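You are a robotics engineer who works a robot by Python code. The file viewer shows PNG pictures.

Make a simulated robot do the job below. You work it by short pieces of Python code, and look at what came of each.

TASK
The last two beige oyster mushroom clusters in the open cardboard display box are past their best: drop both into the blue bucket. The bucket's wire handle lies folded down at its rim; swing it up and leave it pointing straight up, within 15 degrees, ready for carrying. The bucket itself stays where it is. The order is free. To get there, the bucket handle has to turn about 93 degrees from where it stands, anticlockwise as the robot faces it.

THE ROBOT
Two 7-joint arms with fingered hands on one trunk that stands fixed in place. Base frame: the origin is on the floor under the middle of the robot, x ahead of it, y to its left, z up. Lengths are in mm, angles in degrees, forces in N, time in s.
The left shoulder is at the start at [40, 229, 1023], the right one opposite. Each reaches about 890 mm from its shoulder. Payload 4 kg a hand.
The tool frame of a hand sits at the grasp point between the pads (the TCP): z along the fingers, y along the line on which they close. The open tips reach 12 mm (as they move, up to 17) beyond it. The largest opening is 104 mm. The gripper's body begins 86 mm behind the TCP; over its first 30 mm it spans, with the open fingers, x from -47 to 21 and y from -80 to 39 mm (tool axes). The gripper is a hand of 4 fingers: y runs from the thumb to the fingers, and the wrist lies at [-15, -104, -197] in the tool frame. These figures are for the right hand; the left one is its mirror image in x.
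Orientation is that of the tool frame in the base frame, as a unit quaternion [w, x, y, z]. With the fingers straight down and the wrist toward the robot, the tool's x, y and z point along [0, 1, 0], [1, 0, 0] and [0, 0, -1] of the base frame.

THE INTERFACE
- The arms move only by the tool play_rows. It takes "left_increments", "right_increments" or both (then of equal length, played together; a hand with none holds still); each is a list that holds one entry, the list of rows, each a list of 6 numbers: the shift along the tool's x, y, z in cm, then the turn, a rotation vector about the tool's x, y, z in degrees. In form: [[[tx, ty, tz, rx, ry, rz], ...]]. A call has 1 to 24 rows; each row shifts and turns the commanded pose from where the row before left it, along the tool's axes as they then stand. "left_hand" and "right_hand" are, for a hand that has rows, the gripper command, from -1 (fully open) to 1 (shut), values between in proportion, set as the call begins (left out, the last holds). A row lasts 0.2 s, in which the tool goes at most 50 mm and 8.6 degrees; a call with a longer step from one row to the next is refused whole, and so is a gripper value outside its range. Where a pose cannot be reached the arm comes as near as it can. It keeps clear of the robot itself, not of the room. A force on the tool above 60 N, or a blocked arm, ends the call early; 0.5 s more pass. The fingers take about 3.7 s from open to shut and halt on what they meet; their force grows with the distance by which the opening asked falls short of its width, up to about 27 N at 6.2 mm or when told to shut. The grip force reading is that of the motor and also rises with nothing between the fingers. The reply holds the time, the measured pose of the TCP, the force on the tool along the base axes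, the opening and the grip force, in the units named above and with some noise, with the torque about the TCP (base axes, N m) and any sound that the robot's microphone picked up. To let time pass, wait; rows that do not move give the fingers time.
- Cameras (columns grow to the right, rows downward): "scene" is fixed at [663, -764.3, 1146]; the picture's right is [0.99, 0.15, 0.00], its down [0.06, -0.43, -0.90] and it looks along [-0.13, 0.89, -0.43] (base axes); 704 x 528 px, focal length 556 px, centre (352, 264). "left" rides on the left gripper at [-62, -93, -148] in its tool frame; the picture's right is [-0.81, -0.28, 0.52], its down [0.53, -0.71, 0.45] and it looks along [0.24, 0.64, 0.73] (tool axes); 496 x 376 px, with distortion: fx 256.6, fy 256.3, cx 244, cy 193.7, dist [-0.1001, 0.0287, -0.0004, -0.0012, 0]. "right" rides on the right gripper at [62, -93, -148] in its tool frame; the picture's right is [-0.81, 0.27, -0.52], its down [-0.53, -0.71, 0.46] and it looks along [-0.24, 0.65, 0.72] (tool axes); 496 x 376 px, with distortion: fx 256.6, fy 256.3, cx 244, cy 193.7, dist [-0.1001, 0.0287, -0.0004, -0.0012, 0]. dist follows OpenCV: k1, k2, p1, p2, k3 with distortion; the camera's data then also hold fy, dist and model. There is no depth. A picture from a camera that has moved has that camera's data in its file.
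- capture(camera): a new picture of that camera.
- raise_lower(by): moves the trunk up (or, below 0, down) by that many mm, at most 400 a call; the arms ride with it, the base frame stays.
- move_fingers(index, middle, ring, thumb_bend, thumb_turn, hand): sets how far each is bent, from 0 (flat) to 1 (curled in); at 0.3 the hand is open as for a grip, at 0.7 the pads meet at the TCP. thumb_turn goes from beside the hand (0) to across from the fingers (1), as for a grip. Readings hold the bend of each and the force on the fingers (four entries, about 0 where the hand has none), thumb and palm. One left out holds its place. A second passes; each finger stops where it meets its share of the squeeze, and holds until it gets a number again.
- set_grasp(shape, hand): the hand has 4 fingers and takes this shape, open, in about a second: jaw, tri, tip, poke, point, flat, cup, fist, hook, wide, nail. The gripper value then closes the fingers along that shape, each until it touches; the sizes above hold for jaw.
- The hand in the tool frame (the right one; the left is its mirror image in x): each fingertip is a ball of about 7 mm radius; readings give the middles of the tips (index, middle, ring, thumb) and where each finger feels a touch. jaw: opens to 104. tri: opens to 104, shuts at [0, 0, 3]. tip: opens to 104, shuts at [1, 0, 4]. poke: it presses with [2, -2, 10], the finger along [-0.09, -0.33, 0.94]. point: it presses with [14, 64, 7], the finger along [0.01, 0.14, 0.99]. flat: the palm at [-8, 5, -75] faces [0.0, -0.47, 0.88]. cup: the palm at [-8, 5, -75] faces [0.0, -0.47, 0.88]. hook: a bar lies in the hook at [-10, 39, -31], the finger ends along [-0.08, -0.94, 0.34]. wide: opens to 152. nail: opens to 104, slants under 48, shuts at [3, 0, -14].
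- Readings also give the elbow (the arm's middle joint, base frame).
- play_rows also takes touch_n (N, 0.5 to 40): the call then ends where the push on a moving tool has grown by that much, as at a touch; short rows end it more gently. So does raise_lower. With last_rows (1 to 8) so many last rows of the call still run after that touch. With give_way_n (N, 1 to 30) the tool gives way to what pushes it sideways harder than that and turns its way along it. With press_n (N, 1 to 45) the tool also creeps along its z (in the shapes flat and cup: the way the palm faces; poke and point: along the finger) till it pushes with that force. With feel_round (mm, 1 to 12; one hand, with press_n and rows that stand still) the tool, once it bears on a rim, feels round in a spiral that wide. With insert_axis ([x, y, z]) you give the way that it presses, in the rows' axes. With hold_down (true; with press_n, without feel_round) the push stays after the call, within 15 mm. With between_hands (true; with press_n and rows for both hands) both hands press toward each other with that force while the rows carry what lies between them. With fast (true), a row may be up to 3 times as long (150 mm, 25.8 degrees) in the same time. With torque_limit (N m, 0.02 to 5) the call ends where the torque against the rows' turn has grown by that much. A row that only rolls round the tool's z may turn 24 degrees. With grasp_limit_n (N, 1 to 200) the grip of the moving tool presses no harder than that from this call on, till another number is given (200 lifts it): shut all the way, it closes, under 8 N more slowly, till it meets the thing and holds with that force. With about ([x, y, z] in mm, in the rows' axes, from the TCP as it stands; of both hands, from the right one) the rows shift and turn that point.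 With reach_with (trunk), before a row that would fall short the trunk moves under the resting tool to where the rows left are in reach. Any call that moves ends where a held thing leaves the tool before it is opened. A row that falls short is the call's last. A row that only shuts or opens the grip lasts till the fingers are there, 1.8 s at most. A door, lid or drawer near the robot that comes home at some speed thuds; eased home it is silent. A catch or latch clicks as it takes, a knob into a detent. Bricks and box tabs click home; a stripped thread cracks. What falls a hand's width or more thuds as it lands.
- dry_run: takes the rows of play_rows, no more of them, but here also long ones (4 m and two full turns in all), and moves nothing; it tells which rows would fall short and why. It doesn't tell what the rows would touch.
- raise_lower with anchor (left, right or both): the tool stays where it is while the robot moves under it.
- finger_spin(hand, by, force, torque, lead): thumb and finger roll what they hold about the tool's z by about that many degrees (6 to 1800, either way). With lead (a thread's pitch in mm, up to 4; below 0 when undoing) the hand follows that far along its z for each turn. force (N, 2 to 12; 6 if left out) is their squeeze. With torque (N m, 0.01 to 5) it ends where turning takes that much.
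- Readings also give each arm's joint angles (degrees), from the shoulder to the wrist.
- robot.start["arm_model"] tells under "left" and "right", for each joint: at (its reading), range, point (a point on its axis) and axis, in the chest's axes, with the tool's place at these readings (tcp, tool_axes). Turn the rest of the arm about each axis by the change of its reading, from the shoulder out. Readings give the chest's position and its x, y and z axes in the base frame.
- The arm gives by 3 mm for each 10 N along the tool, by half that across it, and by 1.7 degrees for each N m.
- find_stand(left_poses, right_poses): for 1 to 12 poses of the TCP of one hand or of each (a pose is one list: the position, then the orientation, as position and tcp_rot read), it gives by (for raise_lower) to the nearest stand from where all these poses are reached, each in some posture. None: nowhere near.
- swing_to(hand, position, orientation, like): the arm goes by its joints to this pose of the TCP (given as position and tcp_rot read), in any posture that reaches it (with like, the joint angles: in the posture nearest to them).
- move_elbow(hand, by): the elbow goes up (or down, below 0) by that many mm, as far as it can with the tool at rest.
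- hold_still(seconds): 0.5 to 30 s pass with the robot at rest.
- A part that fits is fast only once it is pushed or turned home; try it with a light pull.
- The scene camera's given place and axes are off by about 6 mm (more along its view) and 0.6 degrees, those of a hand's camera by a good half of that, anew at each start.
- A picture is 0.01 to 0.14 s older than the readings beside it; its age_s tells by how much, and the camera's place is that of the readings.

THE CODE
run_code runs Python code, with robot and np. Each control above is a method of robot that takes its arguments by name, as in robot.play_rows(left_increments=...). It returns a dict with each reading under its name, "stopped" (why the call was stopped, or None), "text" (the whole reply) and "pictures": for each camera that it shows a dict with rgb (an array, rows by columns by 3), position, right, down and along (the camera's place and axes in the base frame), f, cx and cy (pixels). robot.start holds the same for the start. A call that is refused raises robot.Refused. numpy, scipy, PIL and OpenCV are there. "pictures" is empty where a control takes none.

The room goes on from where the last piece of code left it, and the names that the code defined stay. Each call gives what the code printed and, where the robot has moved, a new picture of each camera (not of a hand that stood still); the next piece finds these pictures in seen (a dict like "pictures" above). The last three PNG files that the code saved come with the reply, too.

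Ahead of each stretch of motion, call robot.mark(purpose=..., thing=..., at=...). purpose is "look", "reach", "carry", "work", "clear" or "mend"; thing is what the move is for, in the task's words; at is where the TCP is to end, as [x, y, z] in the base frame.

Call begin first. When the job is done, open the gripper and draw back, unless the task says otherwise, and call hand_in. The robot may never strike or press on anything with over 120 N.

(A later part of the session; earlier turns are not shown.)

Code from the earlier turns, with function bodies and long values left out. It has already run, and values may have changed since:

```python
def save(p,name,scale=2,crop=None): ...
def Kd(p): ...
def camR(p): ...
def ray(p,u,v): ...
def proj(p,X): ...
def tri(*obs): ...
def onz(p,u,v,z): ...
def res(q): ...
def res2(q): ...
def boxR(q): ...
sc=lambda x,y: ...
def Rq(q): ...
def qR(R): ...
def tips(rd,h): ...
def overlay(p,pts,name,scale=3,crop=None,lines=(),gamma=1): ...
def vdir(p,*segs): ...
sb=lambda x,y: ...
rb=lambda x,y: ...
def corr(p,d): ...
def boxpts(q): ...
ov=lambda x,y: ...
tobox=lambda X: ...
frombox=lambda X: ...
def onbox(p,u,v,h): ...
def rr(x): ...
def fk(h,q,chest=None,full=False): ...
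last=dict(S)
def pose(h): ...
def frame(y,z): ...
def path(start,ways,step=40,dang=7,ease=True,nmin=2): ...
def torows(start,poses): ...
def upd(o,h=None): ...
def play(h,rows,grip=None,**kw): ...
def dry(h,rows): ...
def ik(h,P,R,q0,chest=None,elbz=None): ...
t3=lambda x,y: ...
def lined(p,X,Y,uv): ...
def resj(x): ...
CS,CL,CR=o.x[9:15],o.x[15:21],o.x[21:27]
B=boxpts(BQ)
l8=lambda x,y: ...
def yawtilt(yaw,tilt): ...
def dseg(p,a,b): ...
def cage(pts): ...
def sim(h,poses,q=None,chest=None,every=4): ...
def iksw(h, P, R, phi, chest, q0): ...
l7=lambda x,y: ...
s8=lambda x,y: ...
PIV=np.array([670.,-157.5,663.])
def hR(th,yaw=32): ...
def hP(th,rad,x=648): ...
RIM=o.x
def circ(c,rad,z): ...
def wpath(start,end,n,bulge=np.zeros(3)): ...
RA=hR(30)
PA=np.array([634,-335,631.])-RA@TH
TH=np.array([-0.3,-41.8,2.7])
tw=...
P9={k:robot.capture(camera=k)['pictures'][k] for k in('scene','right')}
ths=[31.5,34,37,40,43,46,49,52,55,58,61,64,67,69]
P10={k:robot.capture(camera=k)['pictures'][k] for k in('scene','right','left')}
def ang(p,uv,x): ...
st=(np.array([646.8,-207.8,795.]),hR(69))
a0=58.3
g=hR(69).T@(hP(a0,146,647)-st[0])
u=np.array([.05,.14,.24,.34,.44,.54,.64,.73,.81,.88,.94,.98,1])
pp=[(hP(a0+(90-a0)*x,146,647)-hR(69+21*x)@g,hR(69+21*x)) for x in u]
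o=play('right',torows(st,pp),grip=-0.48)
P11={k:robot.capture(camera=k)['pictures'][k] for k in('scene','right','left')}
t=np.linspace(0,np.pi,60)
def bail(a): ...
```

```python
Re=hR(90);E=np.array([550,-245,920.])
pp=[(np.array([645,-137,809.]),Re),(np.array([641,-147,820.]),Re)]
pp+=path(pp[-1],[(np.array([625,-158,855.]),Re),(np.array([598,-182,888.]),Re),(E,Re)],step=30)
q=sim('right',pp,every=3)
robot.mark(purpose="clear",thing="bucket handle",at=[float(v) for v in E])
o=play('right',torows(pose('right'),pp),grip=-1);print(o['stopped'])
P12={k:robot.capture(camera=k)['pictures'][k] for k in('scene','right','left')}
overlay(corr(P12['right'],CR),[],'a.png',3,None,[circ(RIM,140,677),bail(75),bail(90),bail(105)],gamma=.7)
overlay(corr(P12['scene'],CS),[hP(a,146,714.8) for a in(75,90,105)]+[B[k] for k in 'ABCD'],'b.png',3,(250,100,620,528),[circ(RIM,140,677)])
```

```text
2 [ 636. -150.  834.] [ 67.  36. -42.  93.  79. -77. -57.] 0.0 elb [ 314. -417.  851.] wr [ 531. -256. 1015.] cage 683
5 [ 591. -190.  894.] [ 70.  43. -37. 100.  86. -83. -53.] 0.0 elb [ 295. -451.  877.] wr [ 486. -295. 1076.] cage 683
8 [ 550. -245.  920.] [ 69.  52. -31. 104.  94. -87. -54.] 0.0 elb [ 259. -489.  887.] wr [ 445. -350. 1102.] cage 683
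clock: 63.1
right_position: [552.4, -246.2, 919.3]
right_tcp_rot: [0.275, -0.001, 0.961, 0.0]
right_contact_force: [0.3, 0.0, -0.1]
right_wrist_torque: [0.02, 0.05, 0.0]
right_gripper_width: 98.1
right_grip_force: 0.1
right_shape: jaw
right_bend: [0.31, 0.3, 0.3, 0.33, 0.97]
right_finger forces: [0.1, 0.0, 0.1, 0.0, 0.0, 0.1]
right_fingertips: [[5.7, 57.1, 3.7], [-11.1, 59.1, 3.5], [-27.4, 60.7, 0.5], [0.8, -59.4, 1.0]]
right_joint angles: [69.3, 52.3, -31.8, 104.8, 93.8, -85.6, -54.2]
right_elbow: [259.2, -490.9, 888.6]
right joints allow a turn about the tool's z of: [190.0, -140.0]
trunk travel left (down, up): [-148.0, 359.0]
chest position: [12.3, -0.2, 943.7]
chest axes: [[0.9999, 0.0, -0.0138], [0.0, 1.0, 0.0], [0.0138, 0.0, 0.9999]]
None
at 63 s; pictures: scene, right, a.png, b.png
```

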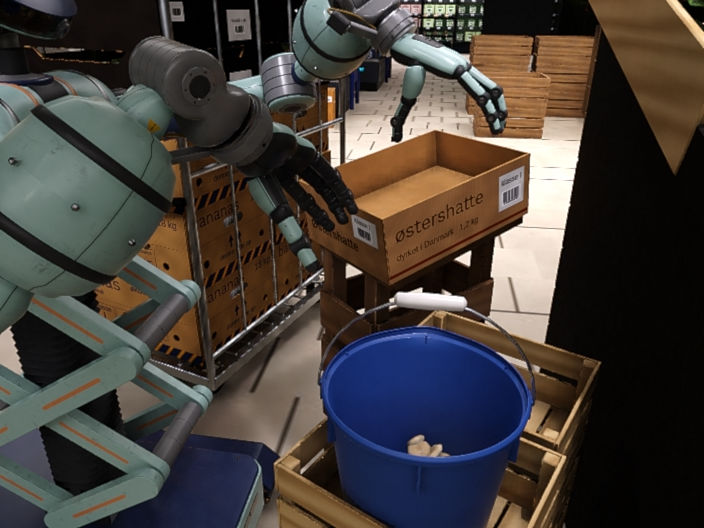

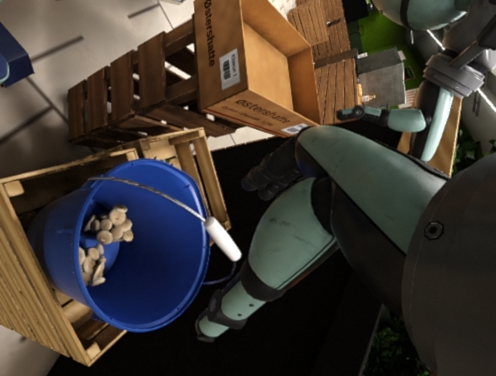

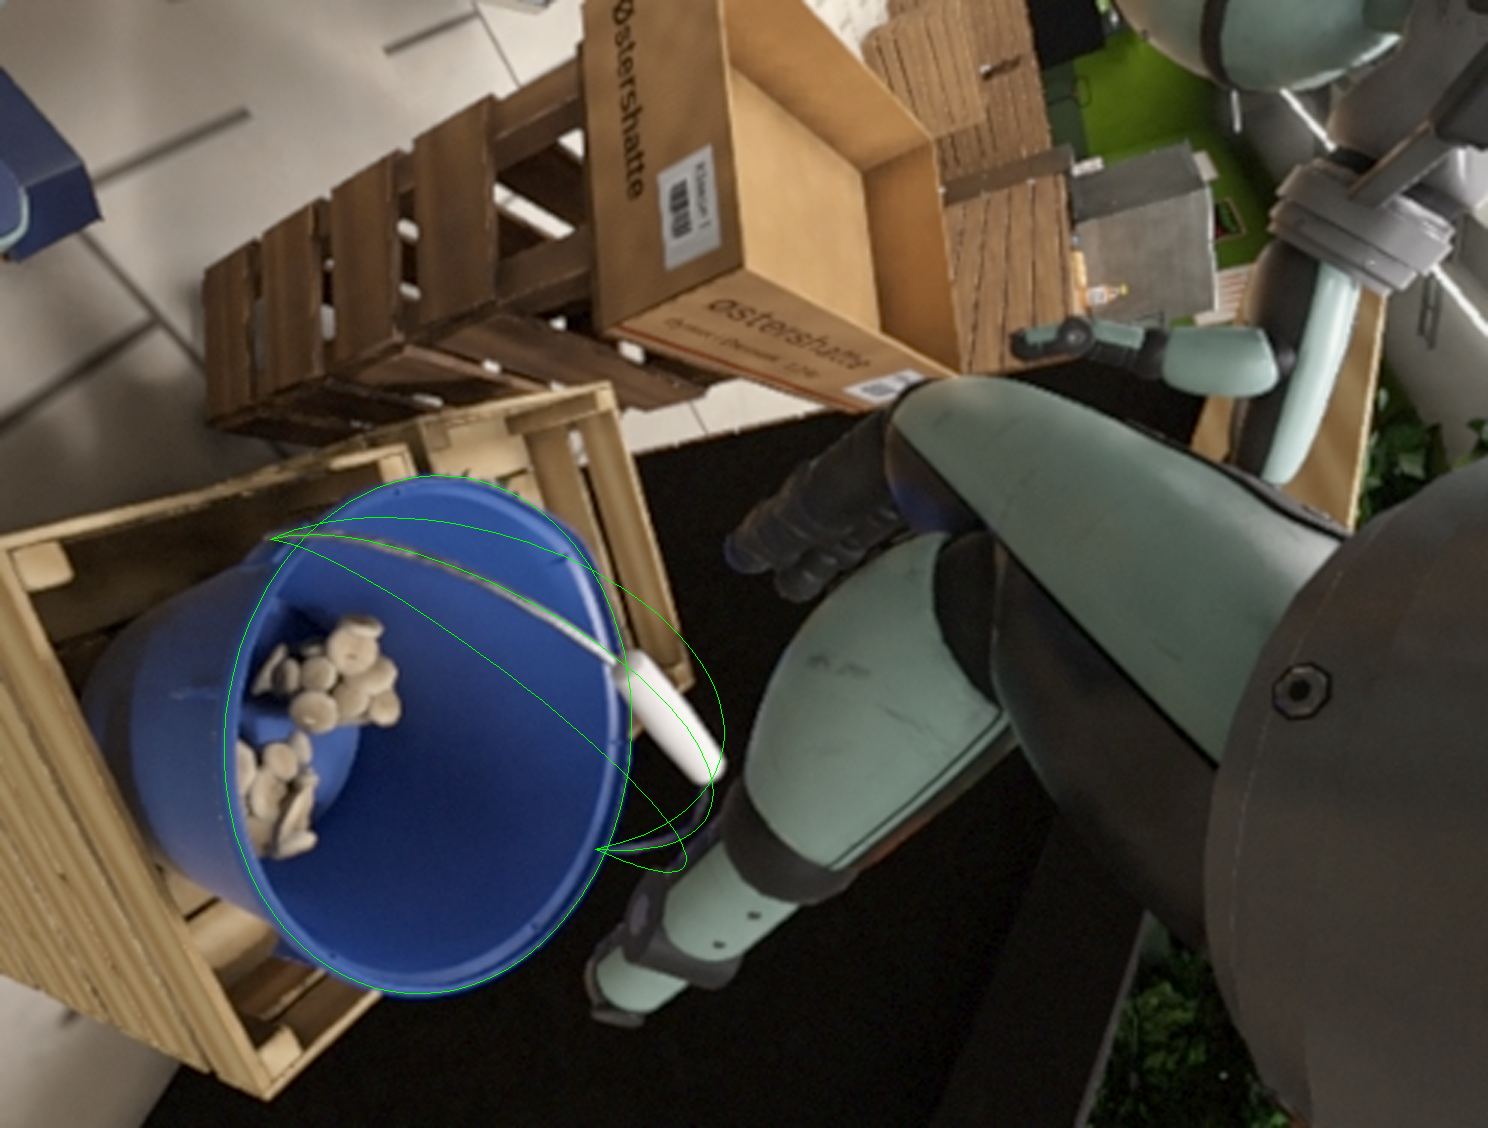

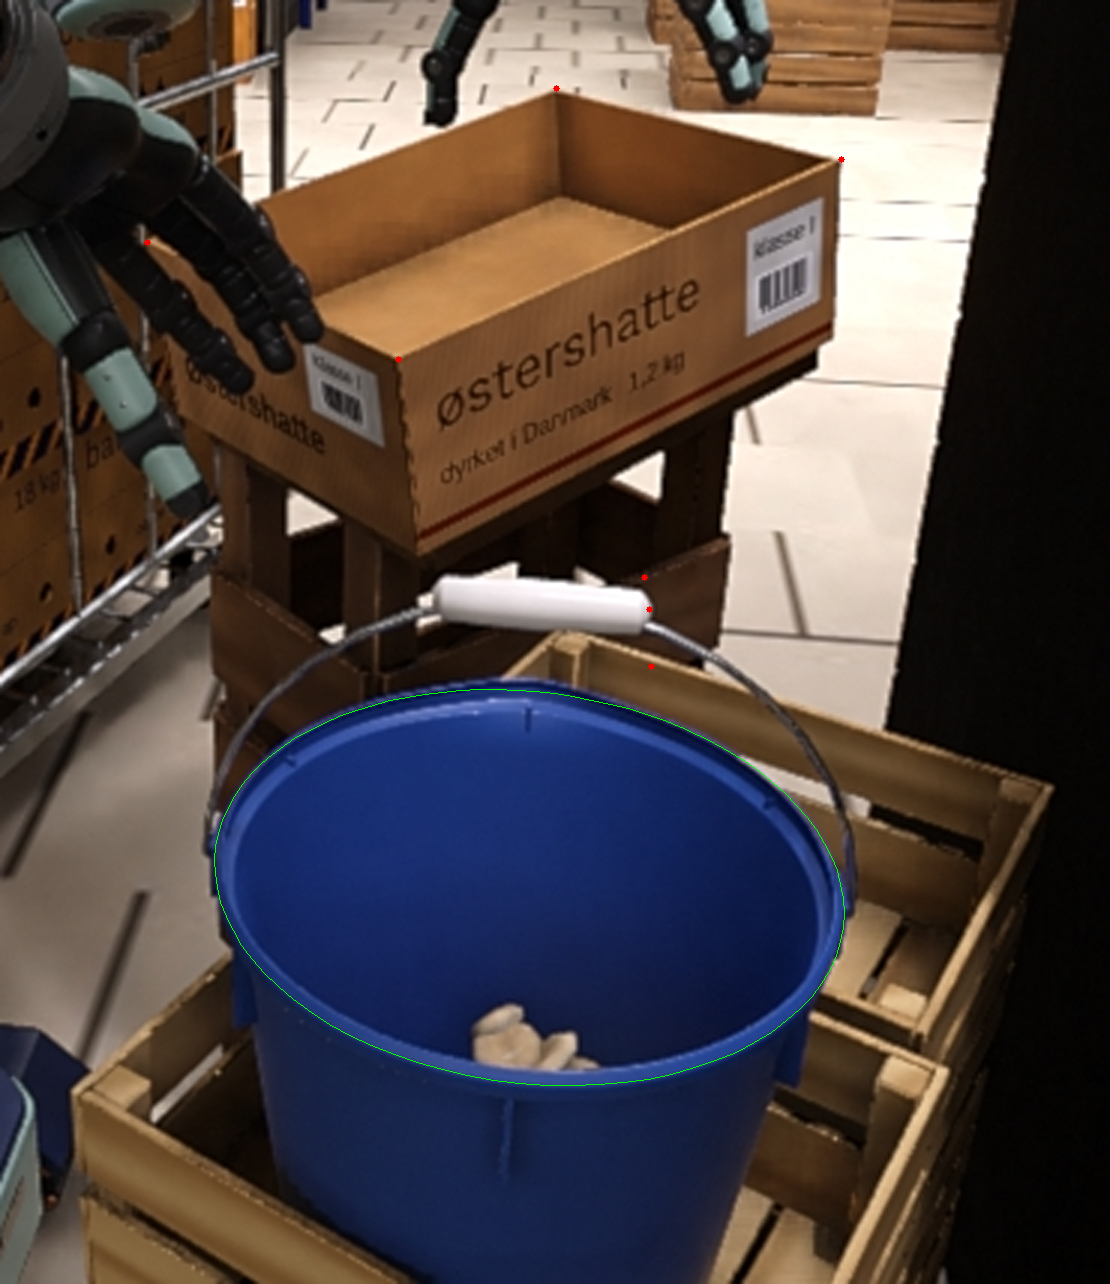

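```python
robot.hold_still(seconds=2)
p=robot.capture(camera='scene')['pictures']['scene']
def cen(p):
    m=p['rgb'][290:316,430:468].min(2)>170;y,x=np.nonzero(m);return x.mean().round(2),y.mean().round(2),m.sum()
print(cen(P11['scene']),cen(P12['scene']),cen(p))
```

```text
(np.float64(17.21), np.float64(10.03), np.int64(412)) (np.float64(17.14), np.float64(10.04), np.int64(413)) (np.float64(17.15), np.float64(10.05), np.int64(414))
at 65 s; pictures: scene
```

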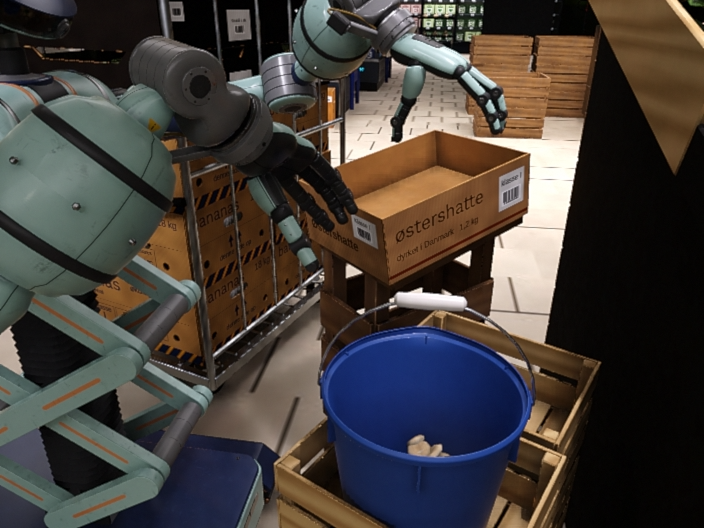

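Request:
hand_in()

```text
Handed in.
```

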